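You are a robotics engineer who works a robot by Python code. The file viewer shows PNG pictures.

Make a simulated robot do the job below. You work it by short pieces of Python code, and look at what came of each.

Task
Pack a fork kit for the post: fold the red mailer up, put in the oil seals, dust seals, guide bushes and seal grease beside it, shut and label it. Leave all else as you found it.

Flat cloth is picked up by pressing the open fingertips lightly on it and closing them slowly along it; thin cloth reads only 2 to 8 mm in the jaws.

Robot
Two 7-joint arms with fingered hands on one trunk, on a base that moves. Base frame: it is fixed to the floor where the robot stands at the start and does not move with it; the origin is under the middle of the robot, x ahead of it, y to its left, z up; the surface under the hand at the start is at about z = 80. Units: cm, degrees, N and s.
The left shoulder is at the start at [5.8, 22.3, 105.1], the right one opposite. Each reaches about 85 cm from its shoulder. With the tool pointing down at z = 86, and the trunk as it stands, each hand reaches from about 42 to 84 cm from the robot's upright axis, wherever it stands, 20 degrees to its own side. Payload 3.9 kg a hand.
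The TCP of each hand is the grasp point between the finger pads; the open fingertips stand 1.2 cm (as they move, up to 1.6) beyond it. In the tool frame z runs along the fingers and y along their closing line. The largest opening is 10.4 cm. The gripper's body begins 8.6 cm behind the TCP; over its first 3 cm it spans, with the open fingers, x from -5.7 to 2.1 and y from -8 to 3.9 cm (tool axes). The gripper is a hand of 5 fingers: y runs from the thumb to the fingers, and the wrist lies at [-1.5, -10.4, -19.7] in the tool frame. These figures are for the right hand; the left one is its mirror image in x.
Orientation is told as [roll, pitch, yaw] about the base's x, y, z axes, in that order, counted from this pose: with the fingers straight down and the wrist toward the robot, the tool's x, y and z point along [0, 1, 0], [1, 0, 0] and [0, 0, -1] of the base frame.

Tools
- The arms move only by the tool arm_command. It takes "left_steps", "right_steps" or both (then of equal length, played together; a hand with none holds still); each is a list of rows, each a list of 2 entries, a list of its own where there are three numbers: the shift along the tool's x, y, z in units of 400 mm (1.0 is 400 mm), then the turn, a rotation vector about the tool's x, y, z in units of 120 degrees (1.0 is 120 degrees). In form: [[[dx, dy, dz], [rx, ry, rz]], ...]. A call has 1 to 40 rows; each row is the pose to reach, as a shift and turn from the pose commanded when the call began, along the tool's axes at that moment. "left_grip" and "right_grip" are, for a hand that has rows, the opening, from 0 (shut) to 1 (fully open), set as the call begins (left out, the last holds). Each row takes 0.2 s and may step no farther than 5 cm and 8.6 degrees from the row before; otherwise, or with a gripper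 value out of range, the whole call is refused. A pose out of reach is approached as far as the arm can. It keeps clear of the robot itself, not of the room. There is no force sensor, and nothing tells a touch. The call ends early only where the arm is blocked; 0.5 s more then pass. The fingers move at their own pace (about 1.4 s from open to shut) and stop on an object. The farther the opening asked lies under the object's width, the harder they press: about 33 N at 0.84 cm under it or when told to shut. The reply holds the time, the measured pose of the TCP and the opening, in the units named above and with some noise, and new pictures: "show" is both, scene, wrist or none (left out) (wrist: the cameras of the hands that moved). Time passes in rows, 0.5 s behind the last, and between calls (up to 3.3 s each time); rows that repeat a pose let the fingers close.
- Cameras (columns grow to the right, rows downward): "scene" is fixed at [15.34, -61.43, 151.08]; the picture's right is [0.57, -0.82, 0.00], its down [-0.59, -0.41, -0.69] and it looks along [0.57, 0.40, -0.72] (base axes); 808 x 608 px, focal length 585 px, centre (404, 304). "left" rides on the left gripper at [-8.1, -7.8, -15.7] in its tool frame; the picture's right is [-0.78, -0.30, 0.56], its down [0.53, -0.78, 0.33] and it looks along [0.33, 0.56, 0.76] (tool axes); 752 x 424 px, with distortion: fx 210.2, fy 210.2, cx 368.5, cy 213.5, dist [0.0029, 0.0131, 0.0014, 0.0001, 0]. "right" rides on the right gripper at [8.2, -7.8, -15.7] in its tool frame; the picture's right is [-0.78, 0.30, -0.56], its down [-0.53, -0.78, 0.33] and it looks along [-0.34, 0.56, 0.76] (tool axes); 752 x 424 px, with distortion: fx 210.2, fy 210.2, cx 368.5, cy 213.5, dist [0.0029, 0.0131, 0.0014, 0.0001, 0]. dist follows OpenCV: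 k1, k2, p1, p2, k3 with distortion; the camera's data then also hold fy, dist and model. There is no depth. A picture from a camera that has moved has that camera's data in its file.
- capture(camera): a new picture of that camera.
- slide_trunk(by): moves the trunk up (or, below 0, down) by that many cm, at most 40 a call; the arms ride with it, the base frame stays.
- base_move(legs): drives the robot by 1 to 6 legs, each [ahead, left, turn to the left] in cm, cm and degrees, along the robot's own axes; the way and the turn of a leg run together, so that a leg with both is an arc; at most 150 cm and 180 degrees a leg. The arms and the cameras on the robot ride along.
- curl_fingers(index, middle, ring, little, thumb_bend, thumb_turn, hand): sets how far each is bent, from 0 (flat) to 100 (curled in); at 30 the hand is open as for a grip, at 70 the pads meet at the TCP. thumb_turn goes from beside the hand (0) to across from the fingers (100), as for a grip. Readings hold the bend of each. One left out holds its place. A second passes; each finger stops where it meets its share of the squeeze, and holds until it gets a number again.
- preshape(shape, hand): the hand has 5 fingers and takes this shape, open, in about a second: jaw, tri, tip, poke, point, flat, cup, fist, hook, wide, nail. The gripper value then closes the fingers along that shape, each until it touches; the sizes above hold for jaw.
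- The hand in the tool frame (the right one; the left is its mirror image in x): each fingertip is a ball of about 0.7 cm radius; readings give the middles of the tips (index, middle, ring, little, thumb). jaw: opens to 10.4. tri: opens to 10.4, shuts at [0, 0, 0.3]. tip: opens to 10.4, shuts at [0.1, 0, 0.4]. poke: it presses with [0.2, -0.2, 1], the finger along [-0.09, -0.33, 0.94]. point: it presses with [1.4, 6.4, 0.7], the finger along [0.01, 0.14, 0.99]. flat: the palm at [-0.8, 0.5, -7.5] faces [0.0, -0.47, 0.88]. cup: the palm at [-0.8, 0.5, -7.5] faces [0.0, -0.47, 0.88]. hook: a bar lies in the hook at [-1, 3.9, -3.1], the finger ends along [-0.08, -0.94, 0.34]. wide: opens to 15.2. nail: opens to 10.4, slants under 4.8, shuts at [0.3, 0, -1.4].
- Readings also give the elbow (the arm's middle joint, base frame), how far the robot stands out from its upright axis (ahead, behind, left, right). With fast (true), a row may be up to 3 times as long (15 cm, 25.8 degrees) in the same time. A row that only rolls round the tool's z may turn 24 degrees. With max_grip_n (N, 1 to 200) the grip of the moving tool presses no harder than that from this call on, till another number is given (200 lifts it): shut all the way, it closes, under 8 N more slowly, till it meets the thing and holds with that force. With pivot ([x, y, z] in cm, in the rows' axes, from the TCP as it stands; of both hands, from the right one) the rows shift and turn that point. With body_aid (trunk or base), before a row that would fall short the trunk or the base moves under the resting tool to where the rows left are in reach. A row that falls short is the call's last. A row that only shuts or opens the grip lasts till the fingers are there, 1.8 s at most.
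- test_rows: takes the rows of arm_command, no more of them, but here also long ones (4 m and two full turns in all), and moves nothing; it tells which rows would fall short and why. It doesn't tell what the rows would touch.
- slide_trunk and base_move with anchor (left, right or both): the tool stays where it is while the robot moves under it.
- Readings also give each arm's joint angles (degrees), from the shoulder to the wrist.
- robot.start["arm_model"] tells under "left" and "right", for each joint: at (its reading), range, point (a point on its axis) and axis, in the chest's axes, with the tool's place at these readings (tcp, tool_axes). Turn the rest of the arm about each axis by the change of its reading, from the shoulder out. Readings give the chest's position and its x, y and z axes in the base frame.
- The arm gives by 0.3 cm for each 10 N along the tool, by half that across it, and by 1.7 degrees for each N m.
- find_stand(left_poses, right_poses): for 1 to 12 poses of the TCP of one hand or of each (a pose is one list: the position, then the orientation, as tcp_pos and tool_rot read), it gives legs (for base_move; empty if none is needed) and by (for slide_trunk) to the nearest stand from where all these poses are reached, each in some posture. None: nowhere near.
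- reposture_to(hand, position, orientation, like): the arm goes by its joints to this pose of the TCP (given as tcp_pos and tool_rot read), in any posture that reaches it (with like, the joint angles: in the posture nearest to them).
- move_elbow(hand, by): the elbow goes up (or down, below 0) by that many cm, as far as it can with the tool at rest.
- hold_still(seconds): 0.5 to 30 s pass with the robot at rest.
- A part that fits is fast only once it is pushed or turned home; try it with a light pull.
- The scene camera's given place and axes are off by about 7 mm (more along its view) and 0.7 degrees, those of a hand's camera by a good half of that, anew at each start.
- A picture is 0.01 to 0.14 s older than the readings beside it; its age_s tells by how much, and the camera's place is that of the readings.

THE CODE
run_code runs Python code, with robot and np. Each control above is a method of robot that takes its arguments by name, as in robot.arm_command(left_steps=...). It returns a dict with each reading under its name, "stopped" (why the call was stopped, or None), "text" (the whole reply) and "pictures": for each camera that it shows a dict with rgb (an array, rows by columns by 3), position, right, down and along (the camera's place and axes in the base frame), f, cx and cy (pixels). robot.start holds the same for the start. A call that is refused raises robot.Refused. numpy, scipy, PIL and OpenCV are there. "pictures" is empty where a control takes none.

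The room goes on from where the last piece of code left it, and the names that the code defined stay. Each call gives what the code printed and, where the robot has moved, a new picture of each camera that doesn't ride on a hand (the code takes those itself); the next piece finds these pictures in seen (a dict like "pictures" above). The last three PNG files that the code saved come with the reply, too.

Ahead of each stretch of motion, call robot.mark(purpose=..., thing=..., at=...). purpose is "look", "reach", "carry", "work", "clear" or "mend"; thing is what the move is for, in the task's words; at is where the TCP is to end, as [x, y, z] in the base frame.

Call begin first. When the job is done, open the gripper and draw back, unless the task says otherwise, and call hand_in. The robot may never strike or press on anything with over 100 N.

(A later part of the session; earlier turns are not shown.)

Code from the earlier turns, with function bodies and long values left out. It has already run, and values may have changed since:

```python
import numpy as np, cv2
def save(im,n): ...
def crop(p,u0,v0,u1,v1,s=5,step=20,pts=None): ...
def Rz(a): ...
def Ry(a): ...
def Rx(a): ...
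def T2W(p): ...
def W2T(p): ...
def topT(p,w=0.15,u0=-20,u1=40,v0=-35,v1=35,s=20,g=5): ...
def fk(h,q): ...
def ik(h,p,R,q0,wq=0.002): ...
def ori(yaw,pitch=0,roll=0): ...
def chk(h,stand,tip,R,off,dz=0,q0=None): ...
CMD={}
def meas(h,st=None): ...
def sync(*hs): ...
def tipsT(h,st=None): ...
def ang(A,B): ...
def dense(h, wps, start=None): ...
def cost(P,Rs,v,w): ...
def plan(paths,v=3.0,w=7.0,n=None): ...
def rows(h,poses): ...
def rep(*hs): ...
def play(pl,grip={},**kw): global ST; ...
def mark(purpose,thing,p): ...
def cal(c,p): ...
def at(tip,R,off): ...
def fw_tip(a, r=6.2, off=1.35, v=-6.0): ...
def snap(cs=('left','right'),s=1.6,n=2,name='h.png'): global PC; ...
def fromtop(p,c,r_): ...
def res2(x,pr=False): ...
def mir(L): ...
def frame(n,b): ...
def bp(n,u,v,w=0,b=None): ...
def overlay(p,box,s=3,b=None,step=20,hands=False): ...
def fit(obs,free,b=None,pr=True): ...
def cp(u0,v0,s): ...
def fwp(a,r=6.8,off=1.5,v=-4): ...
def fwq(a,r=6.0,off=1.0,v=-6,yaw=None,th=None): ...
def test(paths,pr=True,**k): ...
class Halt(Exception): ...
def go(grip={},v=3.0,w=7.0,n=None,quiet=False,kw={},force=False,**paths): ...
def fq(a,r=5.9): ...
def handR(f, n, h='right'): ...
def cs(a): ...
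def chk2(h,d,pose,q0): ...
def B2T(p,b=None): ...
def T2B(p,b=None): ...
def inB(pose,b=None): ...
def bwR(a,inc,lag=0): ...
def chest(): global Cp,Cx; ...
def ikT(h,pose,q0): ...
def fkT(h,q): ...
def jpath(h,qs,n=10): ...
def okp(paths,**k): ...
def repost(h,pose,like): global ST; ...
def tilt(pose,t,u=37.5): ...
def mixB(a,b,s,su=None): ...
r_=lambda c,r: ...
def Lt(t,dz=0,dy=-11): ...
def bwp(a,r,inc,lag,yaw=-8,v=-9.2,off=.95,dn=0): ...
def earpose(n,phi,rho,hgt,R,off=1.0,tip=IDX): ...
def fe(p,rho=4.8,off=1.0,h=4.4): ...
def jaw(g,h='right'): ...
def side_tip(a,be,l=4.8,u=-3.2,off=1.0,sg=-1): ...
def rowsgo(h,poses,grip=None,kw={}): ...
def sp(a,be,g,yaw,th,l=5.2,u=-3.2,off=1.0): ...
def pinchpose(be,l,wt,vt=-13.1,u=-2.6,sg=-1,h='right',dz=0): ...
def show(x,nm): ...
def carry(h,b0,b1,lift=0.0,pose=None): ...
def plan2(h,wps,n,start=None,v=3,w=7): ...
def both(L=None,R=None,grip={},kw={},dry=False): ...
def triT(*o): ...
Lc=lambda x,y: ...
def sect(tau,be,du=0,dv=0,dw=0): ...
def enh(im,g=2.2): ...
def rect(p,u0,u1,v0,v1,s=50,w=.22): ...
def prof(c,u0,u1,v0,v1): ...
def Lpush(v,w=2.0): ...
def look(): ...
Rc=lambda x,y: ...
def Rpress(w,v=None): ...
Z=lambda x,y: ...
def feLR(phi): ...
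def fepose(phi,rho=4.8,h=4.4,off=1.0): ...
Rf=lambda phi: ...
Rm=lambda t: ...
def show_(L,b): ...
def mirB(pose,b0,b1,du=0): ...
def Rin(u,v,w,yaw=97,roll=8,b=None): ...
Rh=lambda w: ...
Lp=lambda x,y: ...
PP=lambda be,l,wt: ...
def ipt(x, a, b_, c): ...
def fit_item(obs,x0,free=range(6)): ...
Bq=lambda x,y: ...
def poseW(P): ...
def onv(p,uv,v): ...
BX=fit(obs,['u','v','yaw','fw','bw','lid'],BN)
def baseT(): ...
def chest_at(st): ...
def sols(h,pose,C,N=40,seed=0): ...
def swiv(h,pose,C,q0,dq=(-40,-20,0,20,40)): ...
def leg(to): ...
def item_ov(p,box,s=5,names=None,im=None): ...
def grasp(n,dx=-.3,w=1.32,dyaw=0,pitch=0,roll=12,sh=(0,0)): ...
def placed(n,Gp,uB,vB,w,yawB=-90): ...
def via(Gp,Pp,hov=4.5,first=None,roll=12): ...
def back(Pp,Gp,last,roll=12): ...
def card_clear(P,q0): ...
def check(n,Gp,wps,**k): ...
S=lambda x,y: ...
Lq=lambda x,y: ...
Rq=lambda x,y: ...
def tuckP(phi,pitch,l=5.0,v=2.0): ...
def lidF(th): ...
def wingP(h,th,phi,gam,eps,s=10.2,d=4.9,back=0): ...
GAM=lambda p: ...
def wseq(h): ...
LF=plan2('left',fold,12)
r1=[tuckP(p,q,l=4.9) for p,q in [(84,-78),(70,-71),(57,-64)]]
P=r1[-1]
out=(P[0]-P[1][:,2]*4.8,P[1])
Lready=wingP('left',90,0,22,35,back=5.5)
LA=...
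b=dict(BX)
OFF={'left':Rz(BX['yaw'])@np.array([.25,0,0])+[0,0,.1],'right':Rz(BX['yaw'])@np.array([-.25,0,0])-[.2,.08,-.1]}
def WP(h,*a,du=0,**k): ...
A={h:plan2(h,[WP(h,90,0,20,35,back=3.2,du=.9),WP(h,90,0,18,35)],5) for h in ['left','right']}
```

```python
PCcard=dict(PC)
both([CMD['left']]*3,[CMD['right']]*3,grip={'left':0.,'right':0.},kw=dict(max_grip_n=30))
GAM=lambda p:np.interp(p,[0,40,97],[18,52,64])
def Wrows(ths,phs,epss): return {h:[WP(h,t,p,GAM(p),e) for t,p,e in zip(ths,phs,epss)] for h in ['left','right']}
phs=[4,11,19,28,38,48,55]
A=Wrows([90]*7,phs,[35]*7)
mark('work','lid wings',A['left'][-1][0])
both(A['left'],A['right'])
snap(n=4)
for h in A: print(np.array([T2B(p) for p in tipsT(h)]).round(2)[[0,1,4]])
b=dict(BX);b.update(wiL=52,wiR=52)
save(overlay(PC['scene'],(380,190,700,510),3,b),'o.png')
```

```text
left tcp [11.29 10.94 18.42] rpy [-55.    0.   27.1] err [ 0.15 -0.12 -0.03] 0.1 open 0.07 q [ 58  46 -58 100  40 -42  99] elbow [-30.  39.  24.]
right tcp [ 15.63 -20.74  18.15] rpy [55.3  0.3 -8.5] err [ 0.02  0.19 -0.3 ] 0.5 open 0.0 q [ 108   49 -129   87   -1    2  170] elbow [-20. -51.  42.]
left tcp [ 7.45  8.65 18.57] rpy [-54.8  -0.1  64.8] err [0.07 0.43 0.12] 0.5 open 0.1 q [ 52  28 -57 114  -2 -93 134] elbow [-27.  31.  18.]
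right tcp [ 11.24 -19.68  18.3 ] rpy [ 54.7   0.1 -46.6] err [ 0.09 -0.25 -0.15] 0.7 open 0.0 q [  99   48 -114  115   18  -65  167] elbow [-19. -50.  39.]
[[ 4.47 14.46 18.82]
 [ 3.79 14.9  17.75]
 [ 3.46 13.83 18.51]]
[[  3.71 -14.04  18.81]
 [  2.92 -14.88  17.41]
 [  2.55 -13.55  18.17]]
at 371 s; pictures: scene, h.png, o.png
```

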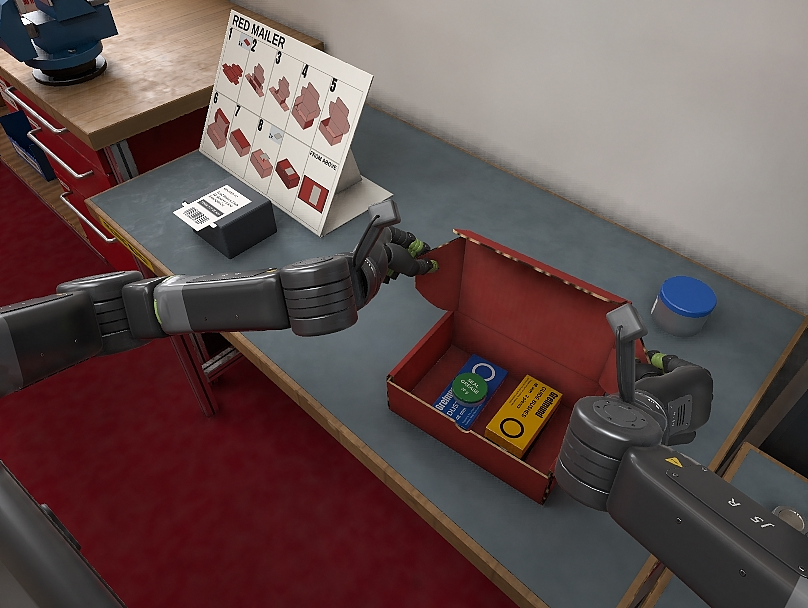

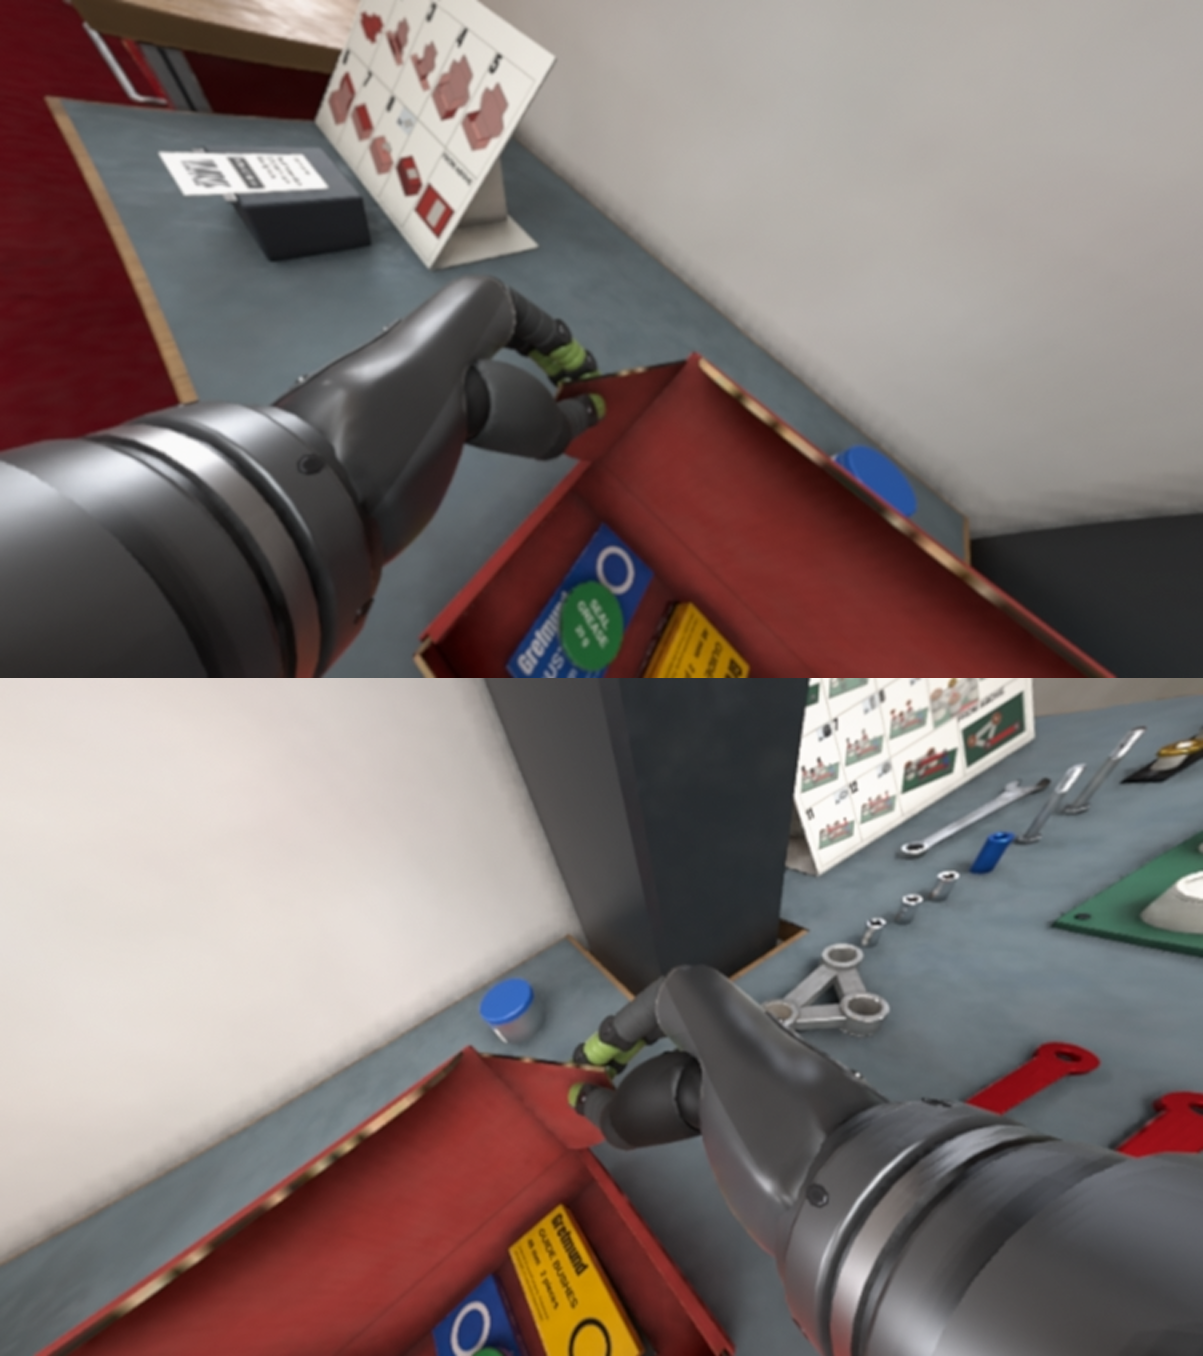

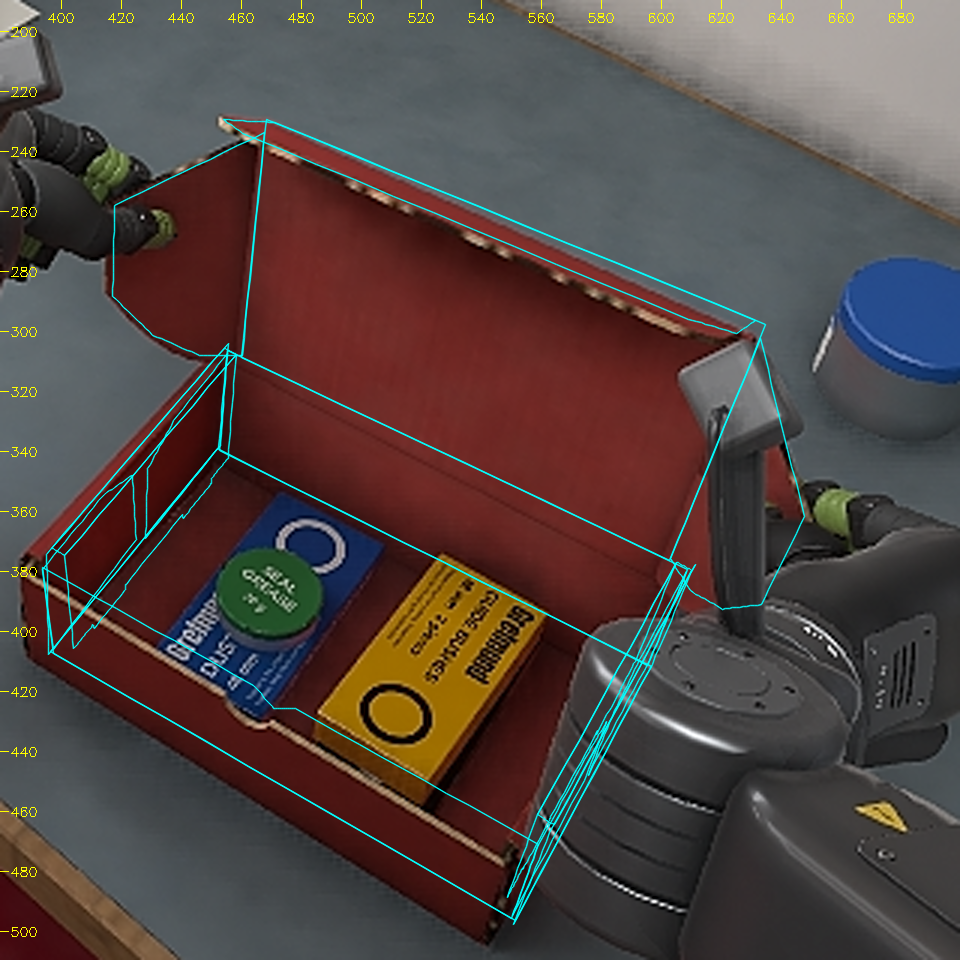

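```python
PCdisp=dict(PC)
A=Wrows([90]*5,[63,73,83,92,99],[35]*5)
both(A['left'],A['right'])
snap(n=8)
for h in A: print(np.array([T2B(p) for p in tipsT(h)]).round(2)[[0,1,4]])
b=dict(BX);b.update(wiL=92,wiR=92,u=BX['u']-.8,yaw=BX['yaw']-.7,lid=-3)
save(overlay(PC['scene'],(370,200,670,520),4,b),'o.png')
save(np.vstack([overlay(PC['left'],(240,180,560,424),4,b),overlay(PC['right'],(170,180,490,424),4,b)]),'o2.png')
```

```text
left tcp [ 6.98  5.64 18.73] rpy [-55.   -0.6  75.3] err [-0.14  1.12  0.28] 2.2 open 0.18 q [  53   17  -61  108  -11 -107  138] elbow [-24.  26.  17.]
right tcp [  9.86 -16.74  18.46] rpy [ 54.5  -0.4 -56.7] err [ 0.12 -0.75  0.01] 2.0 open 0.0 q [  90   40 -103  115   19  -85  168] elbow [-16. -46.  35.]
[[ 3.69 11.81 19.09]
 [ 2.53 12.15 17.7 ]
 [ 2.67 10.7  18.71]]
[[  3.05 -11.26  18.97]
 [  1.6  -11.61  17.46]
 [  1.84 -10.24  18.48]]
at 373 s; pictures: scene, h.png, o.png, o2.png
```

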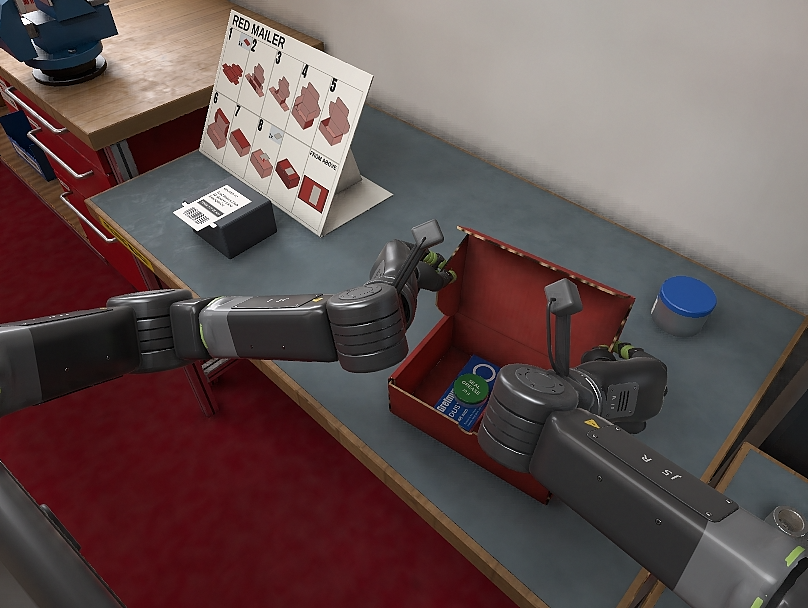

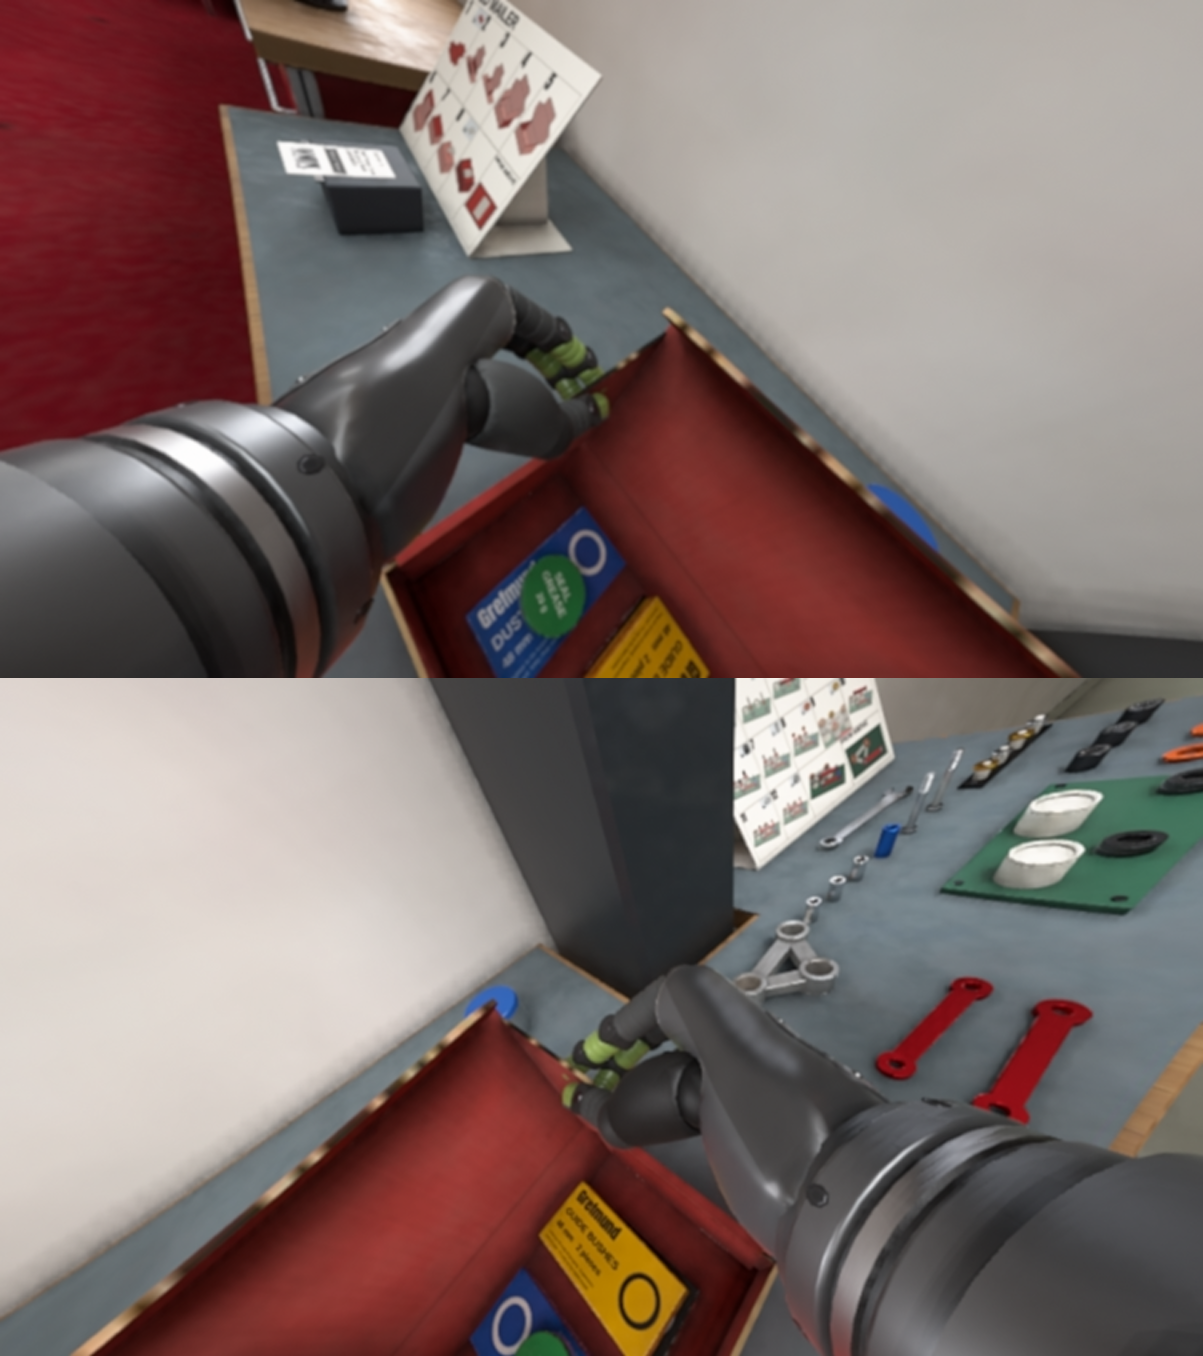

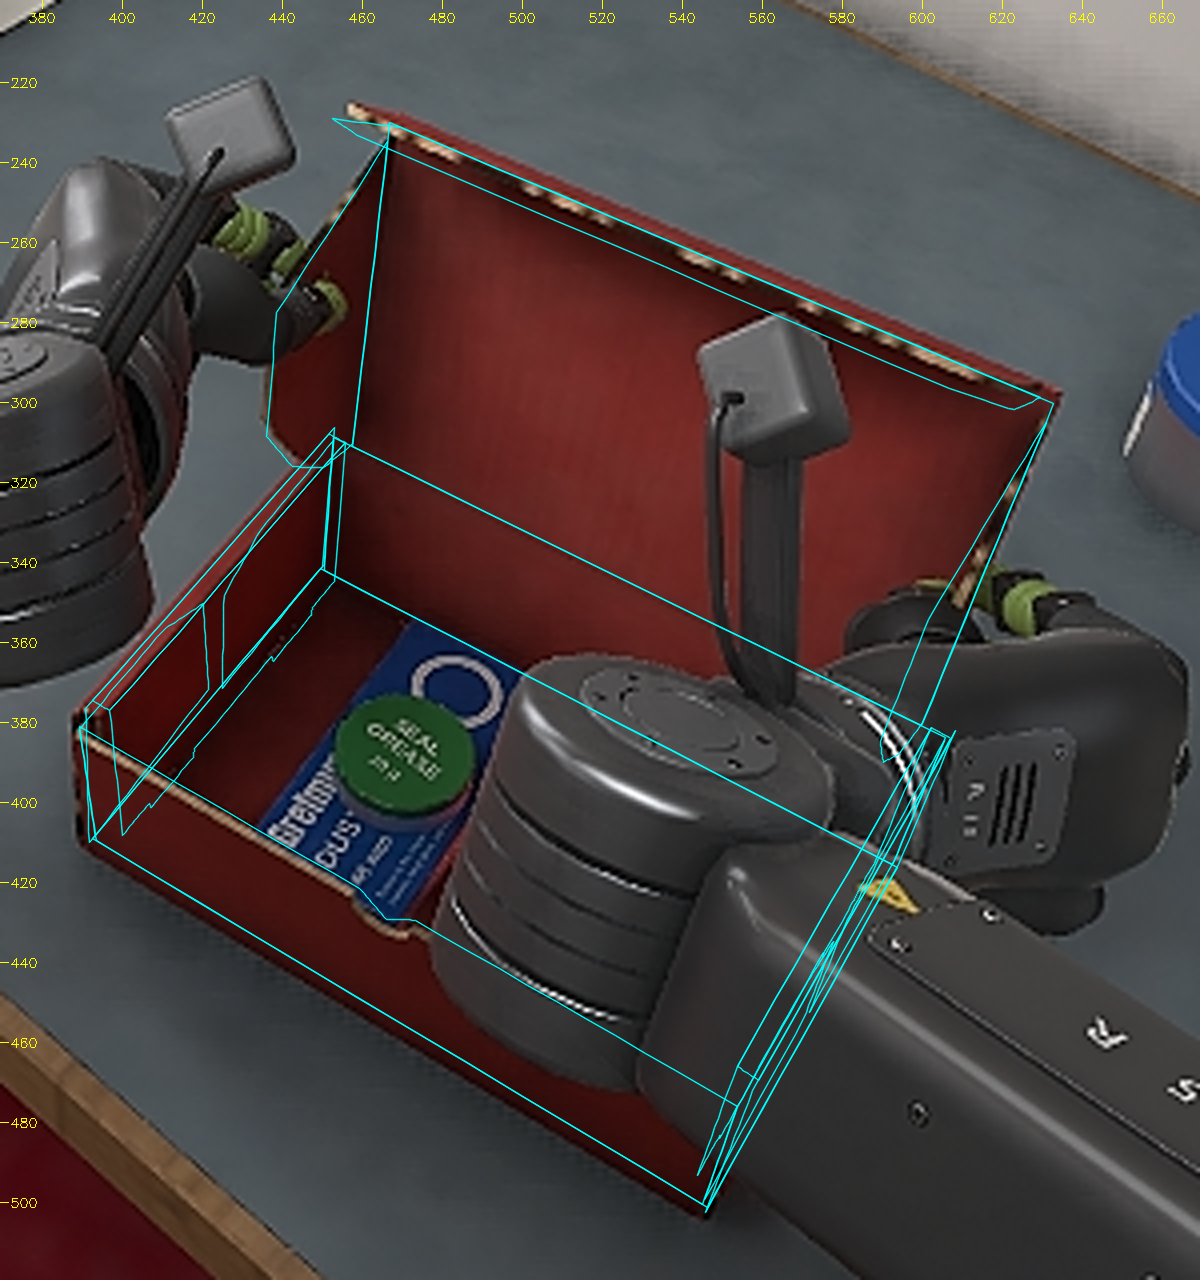

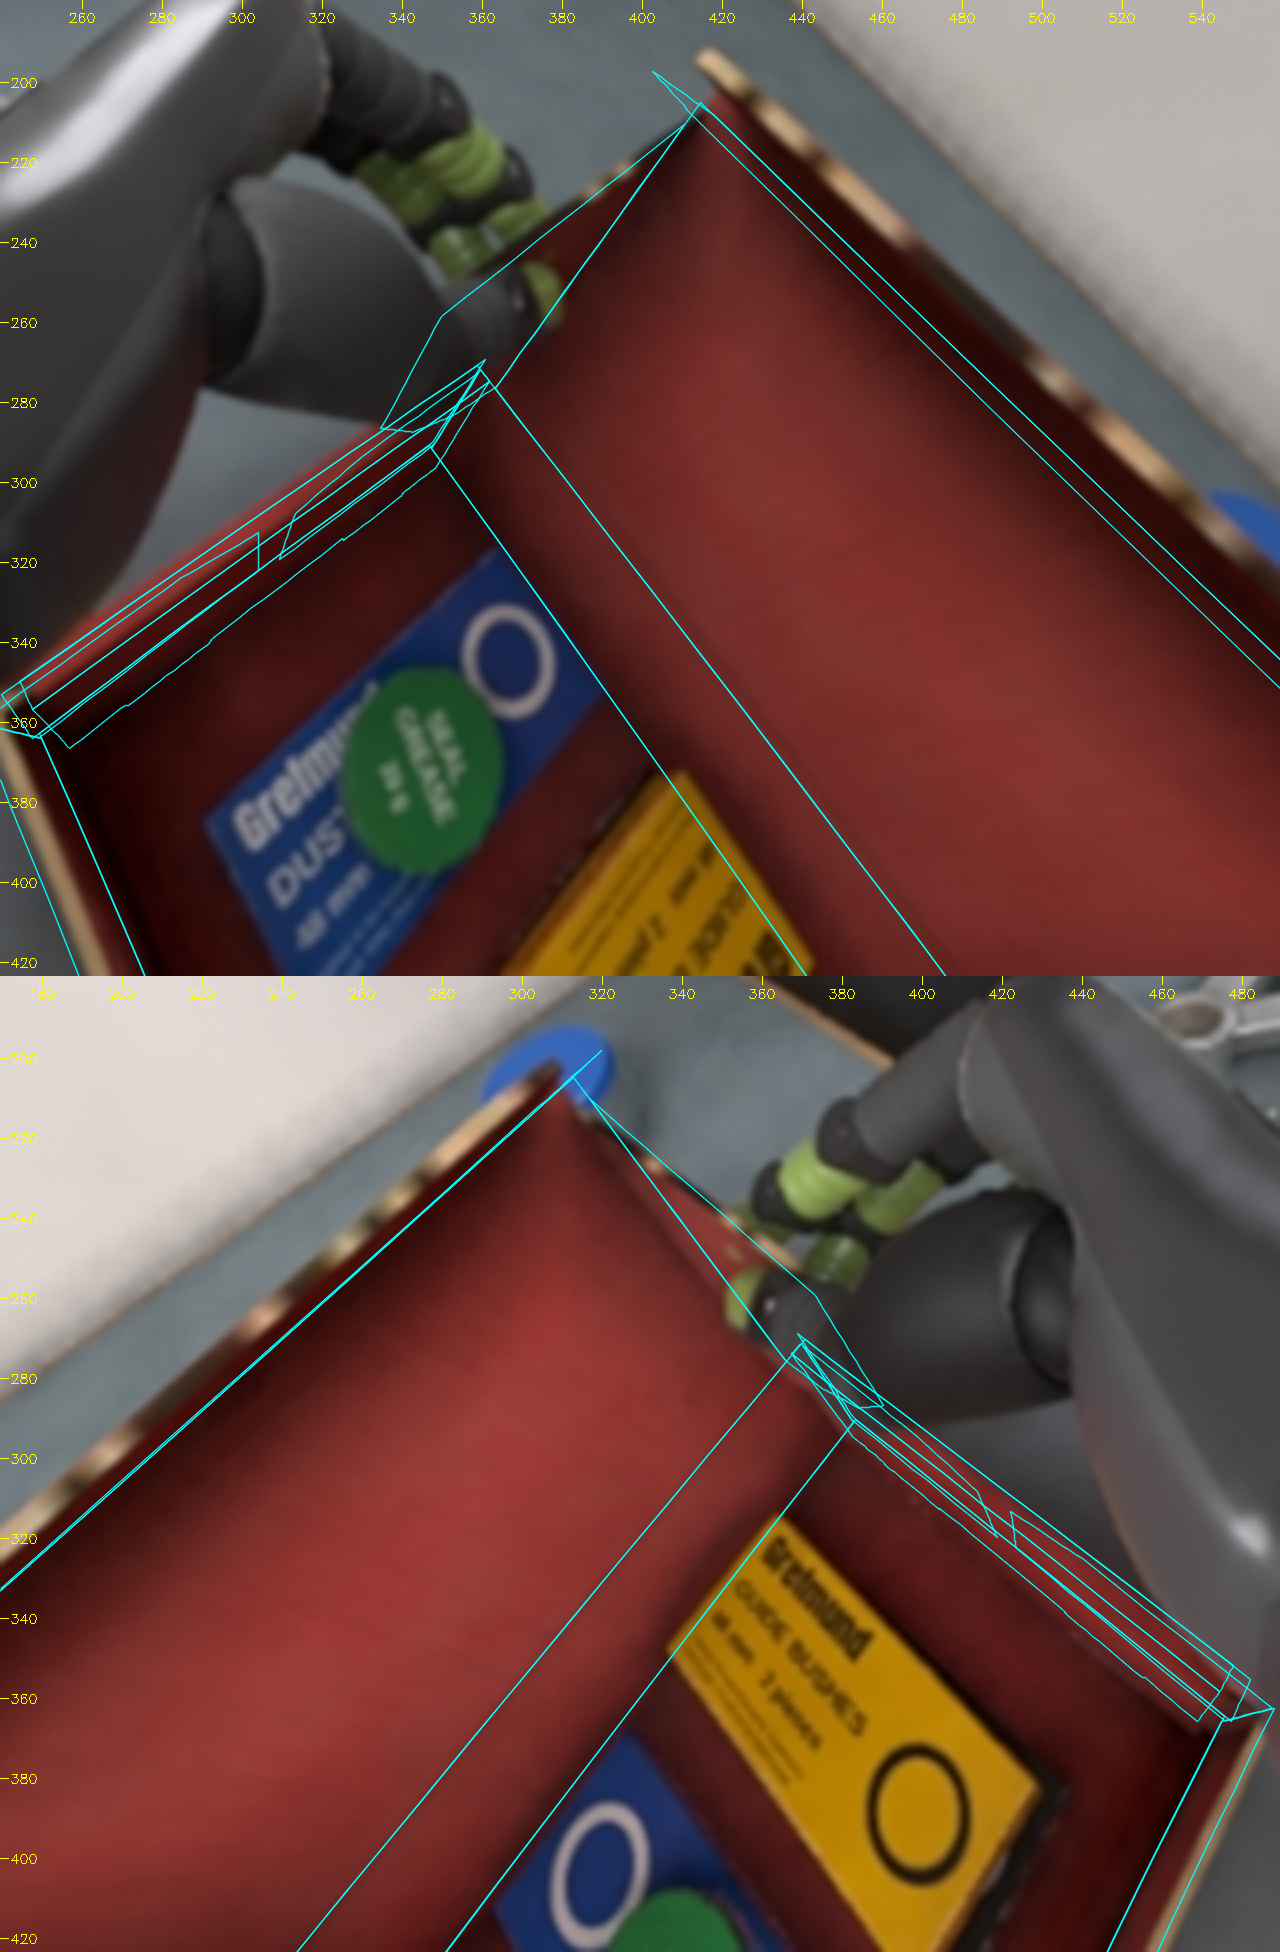

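```python
S=lambda x,y:(370+x/4-.5,200+y/4-.5)
obs=[('scene','fw',-15.42,11.6,S(79,732)),('scene','oL',-7.85,11.95,S(76,838)),('scene','oR',-7.85,-11.95,S(706,1217)),('scene','lid',30.2,-10.95,S(1062,392)),('scene','fw',-15.42,-1,S(420,928)),('scene','fw',-15.42,1.3,S(352,893))]
B_old=dict(BX)
BX=fit(obs,['u','v','yaw','lid'],b)
TIP0={h:T2B(CMD[h][0]+CMD[h][1][:,2]*.35) for h in ['left','right']}
print(TIP0,{h:T2B(meas(h)[0]+meas(h)[1][:,2]*.35) for h in TIP0})
TH0=90-(BX['bw']-90+BX['lid']);print('lid now',TH0)
H=np.array([7.47,0,7.95])
def LP(h,th,inw=.8,dr=0,eps=None,gam=66):
    sg=1 if h=='left' else -1;r=Ry(th-TH0)@(TIP0[h]-H);r[1]-=sg*inw
    k=np.hypot(r[0],r[2]);r[[0,2]]*=(k+dr)/k
    e=np.interp(th,[43,TH0],[4,35]) if eps is None else eps
    return inB(at(H+r,ori(sg*gam+B_old['yaw']-BX['yaw'],0,-sg*(90-e)),[0,0,.35]))
for th in [TH0,75,60,43]: print(th,T2B(LP('left',th)[0]),T2B(LP('right',th)[0]))
ths=[TH0-1,TH0-5,TH0-10,TH0-15,76,73]
A={h:[LP(h,t,inw=i) for t,i in zip(ths,[.4,.8,.8,.8,.8,.8])] for h in TIP0}
A2={h:[LP(h,t) for t in [68,62,56,50,44]] for h in TIP0}
both(A['left']+A2['left'],A['right']+A2['right'],dry=True)
mark('work','mailer lid',A2['left'][-1][0])
both(A['left'],A['right'])
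snap(n=8)
for h in A: print(np.array([T2B(p) for p in tipsT(h)]).round(2)[[0,1,4]])
b=dict(BX);b.update(wiL=96,wiR=96,lid=15.5)
save(overlay(PC['scene'],(370,220,670,520),4,b),'o.png')
```

```text
{'u': 5.2, 'v': -6.2, 'yaw': 8.8, 'lid': -6.8} res [ 0.6  0.7  2.8  2.6 -0.1 -0.   0.   0.  -1.4 -0.6 -0.5 -1. ]
{'left': array([ 3.78, 10.13, 18.25]), 'right': array([  3.23, -10.29,  18.25])} {'left': array([ 3.81, 11.27, 18.53]), 'right': array([  3.24, -11.05,  18.26])}
lid now 95.26733137586606
95.26733137586606 [ 3.52  9.45 18.45] [ 2.97 -9.61 18.45]
75 [ 0.14  9.46 16.47] [-0.37 -9.62 16.28]
60 [-1.8   9.47 14.31] [-2.25 -9.63 14.  ]
43 [-3.25  9.47 11.36] [-3.59 -9.63 10.93]
11 rows ok
left tcp [ 3.44  4.34 16.81] rpy [-68.8  -0.4  78.5] err [-0.18  1.17  0.6 ] 3.4 open 0.26 q [  41   16  -63  112  -32 -103  147] elbow [-28.  25.  12.]
right tcp [  6.49 -16.6   16.51] rpy [ 68.7  -0.9 -59.4] err [ 0.46 -0.84  0.5 ] 2.8 open 0.0 q [ 68  41 -92 120  -8 -93 173] elbow [-19. -47.  26.]
[[ 0.83 11.35 17.44]
 [ 0.2  11.41 15.8 ]
 [-0.13 10.12 16.86]]
[[  0.78 -10.84  17.2 ]
 [ -0.17 -11.08  15.39]
 [ -0.34  -9.62  16.6 ]]
at 374 s; pictures: scene, h.png, o.png
```

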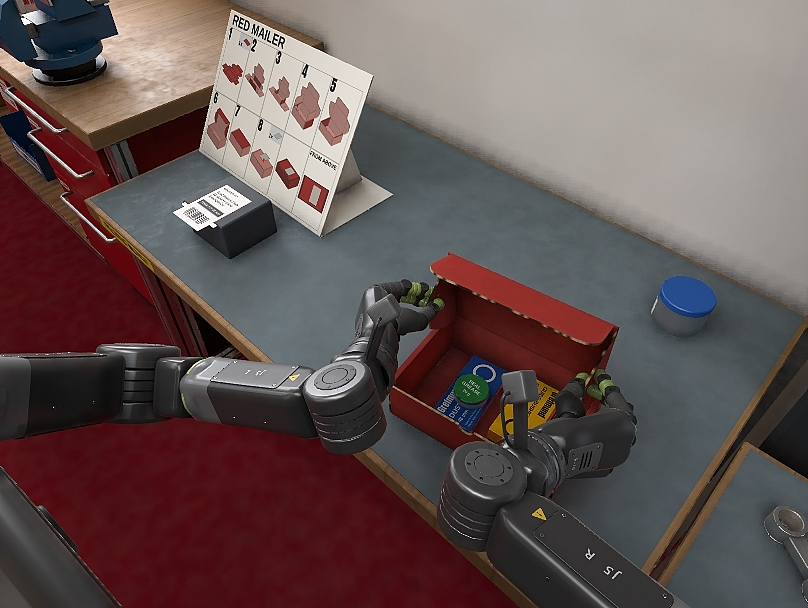

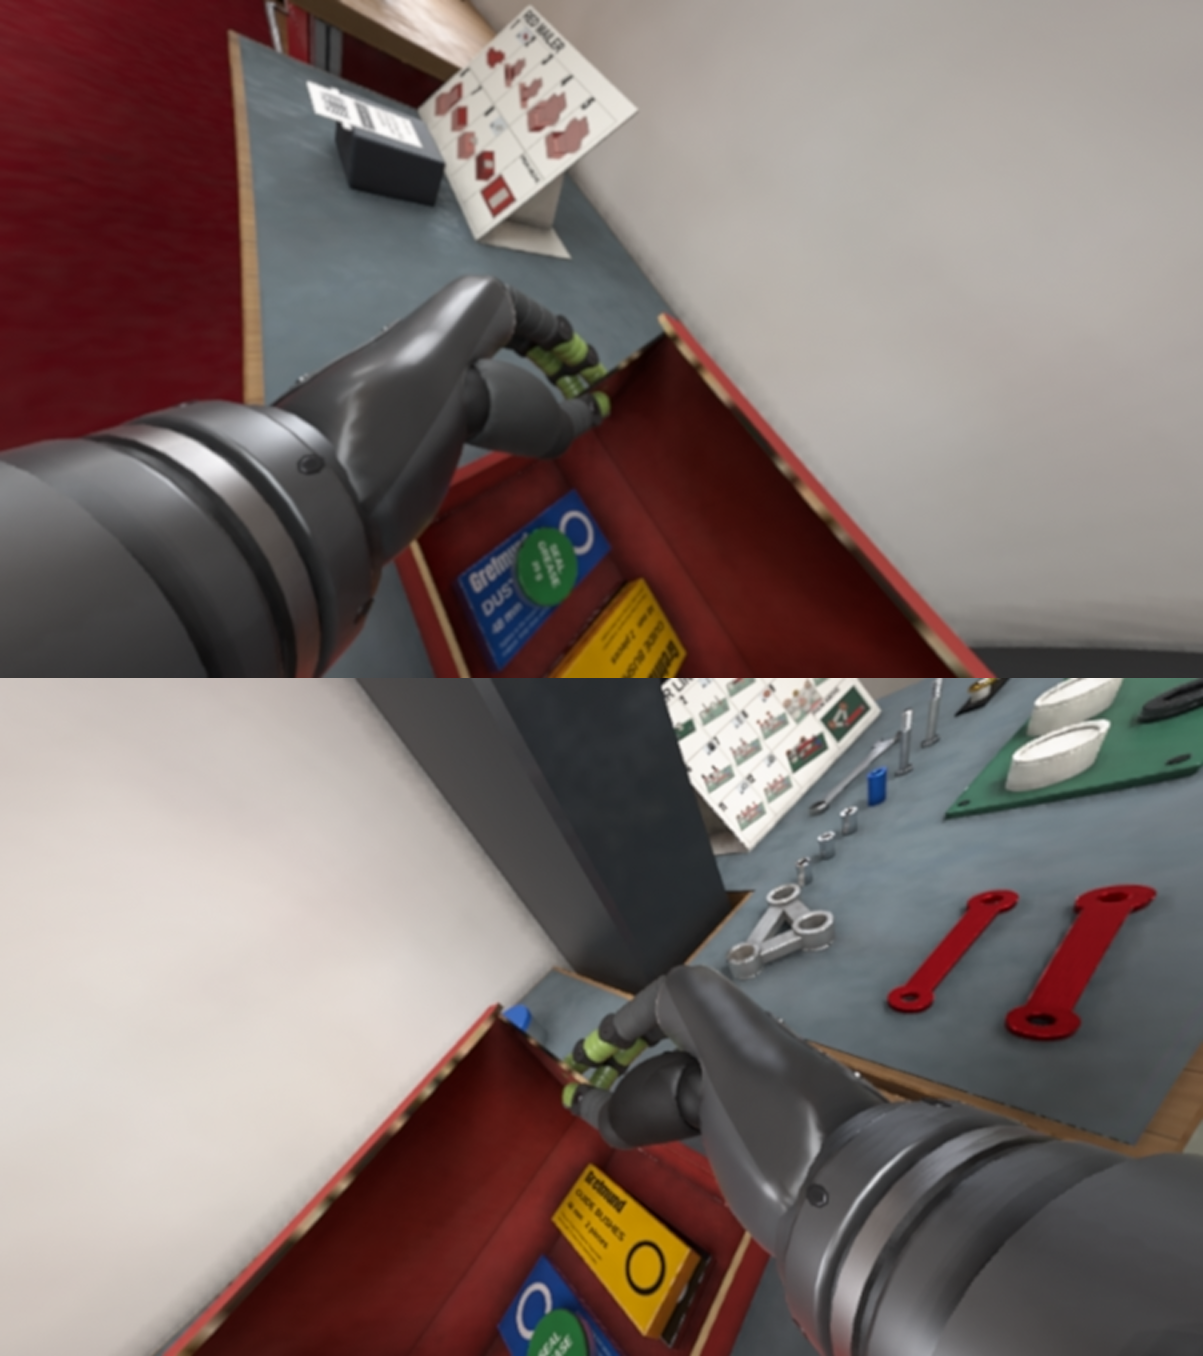

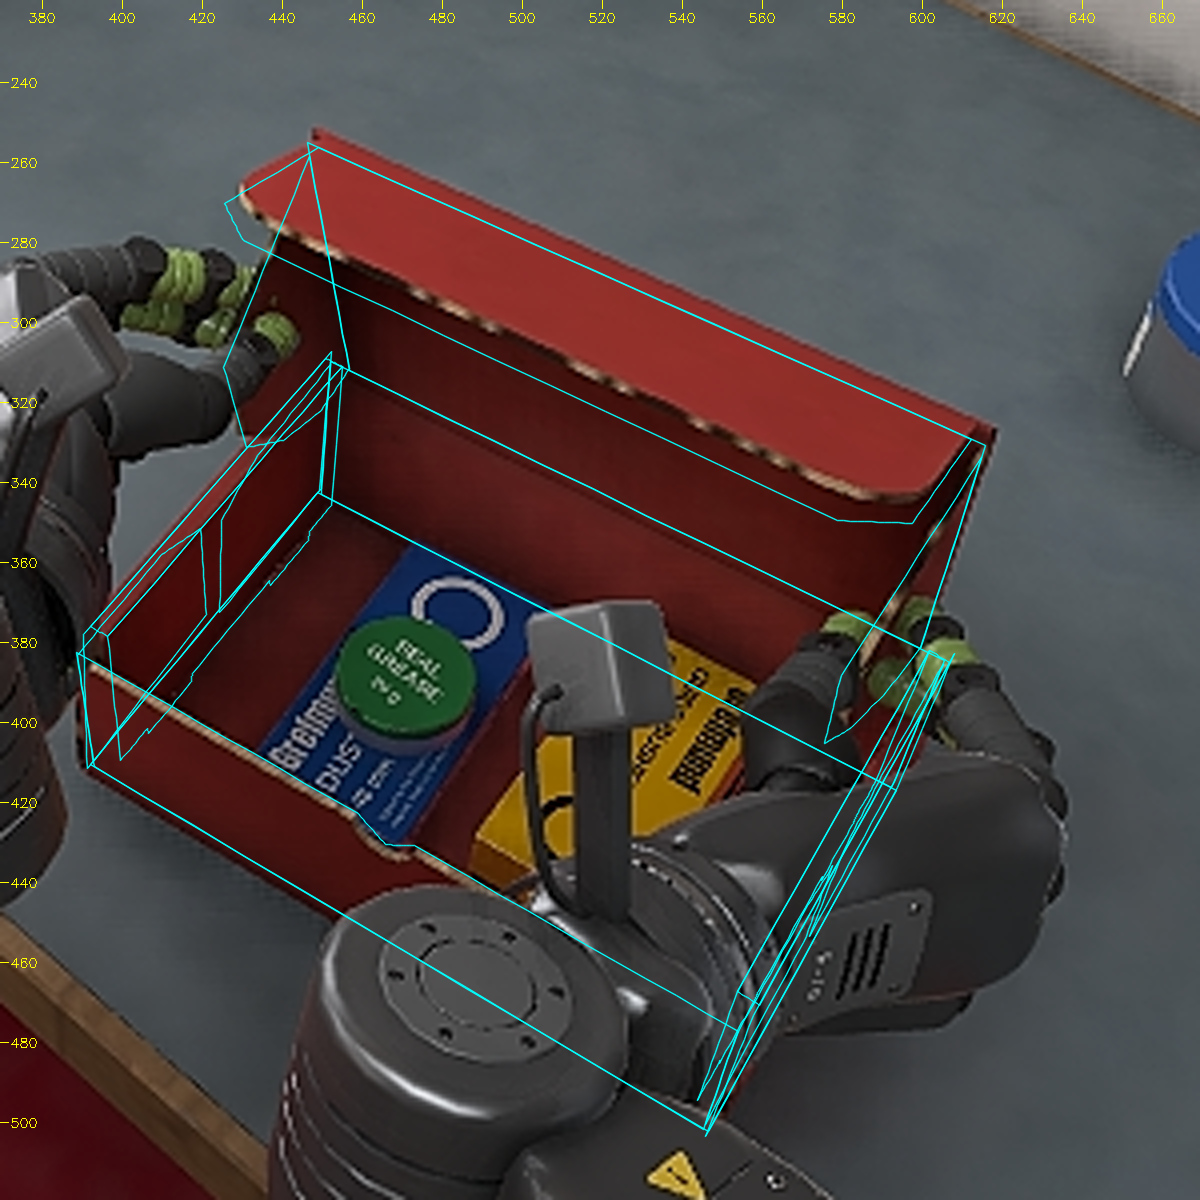

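```python
INW={'left':1.05,'right':.75}
A={h:[LP(h,t,inw=INW[h]) for t in [70,65,60,55,52]] for h in TIP0}
both(A['left'],A['right'])
snap(n=8)
for h in A: print(np.array([T2B(p) for p in tipsT(h)]).round(2)[[0,1,4]])
save(enh(crop(PC['scene'],370,260,640,500,5),1.4),'o.png')
save(np.hstack([enh(crop(PC['left'],300,200,450,350,5),1.6),enh(crop(PC['right'],290,200,440,350,5),1.6)]),'o2.png')
```

```text
left tcp [ 0.9   3.69 13.74] rpy [-81.9  -0.2  78.1] err [-0.34  1.13  0.76] 3.1 open 0.28 q [ 28  16 -64 109 -52 -92 160] elbow [-34.  24.   8.]
right tcp [  3.73 -17.07  13.15] rpy [ 81.3  -0.5 -59.5] err [ 0.   -0.9   0.55] 2.8 open 0.0 q [ 37  40 -72 118 -38 -83 173] elbow [-27. -47.  15.]
[[-1.9  11.18 14.54]
 [-2.09 11.16 12.84]
 [-2.82  9.9  13.95]]
[[ -2.06 -11.03  14.12]
 [ -2.59 -11.14  12.13]
 [ -3.17  -9.75  13.36]]
at 376 s; pictures: scene, h.png, o.png, o2.png
```

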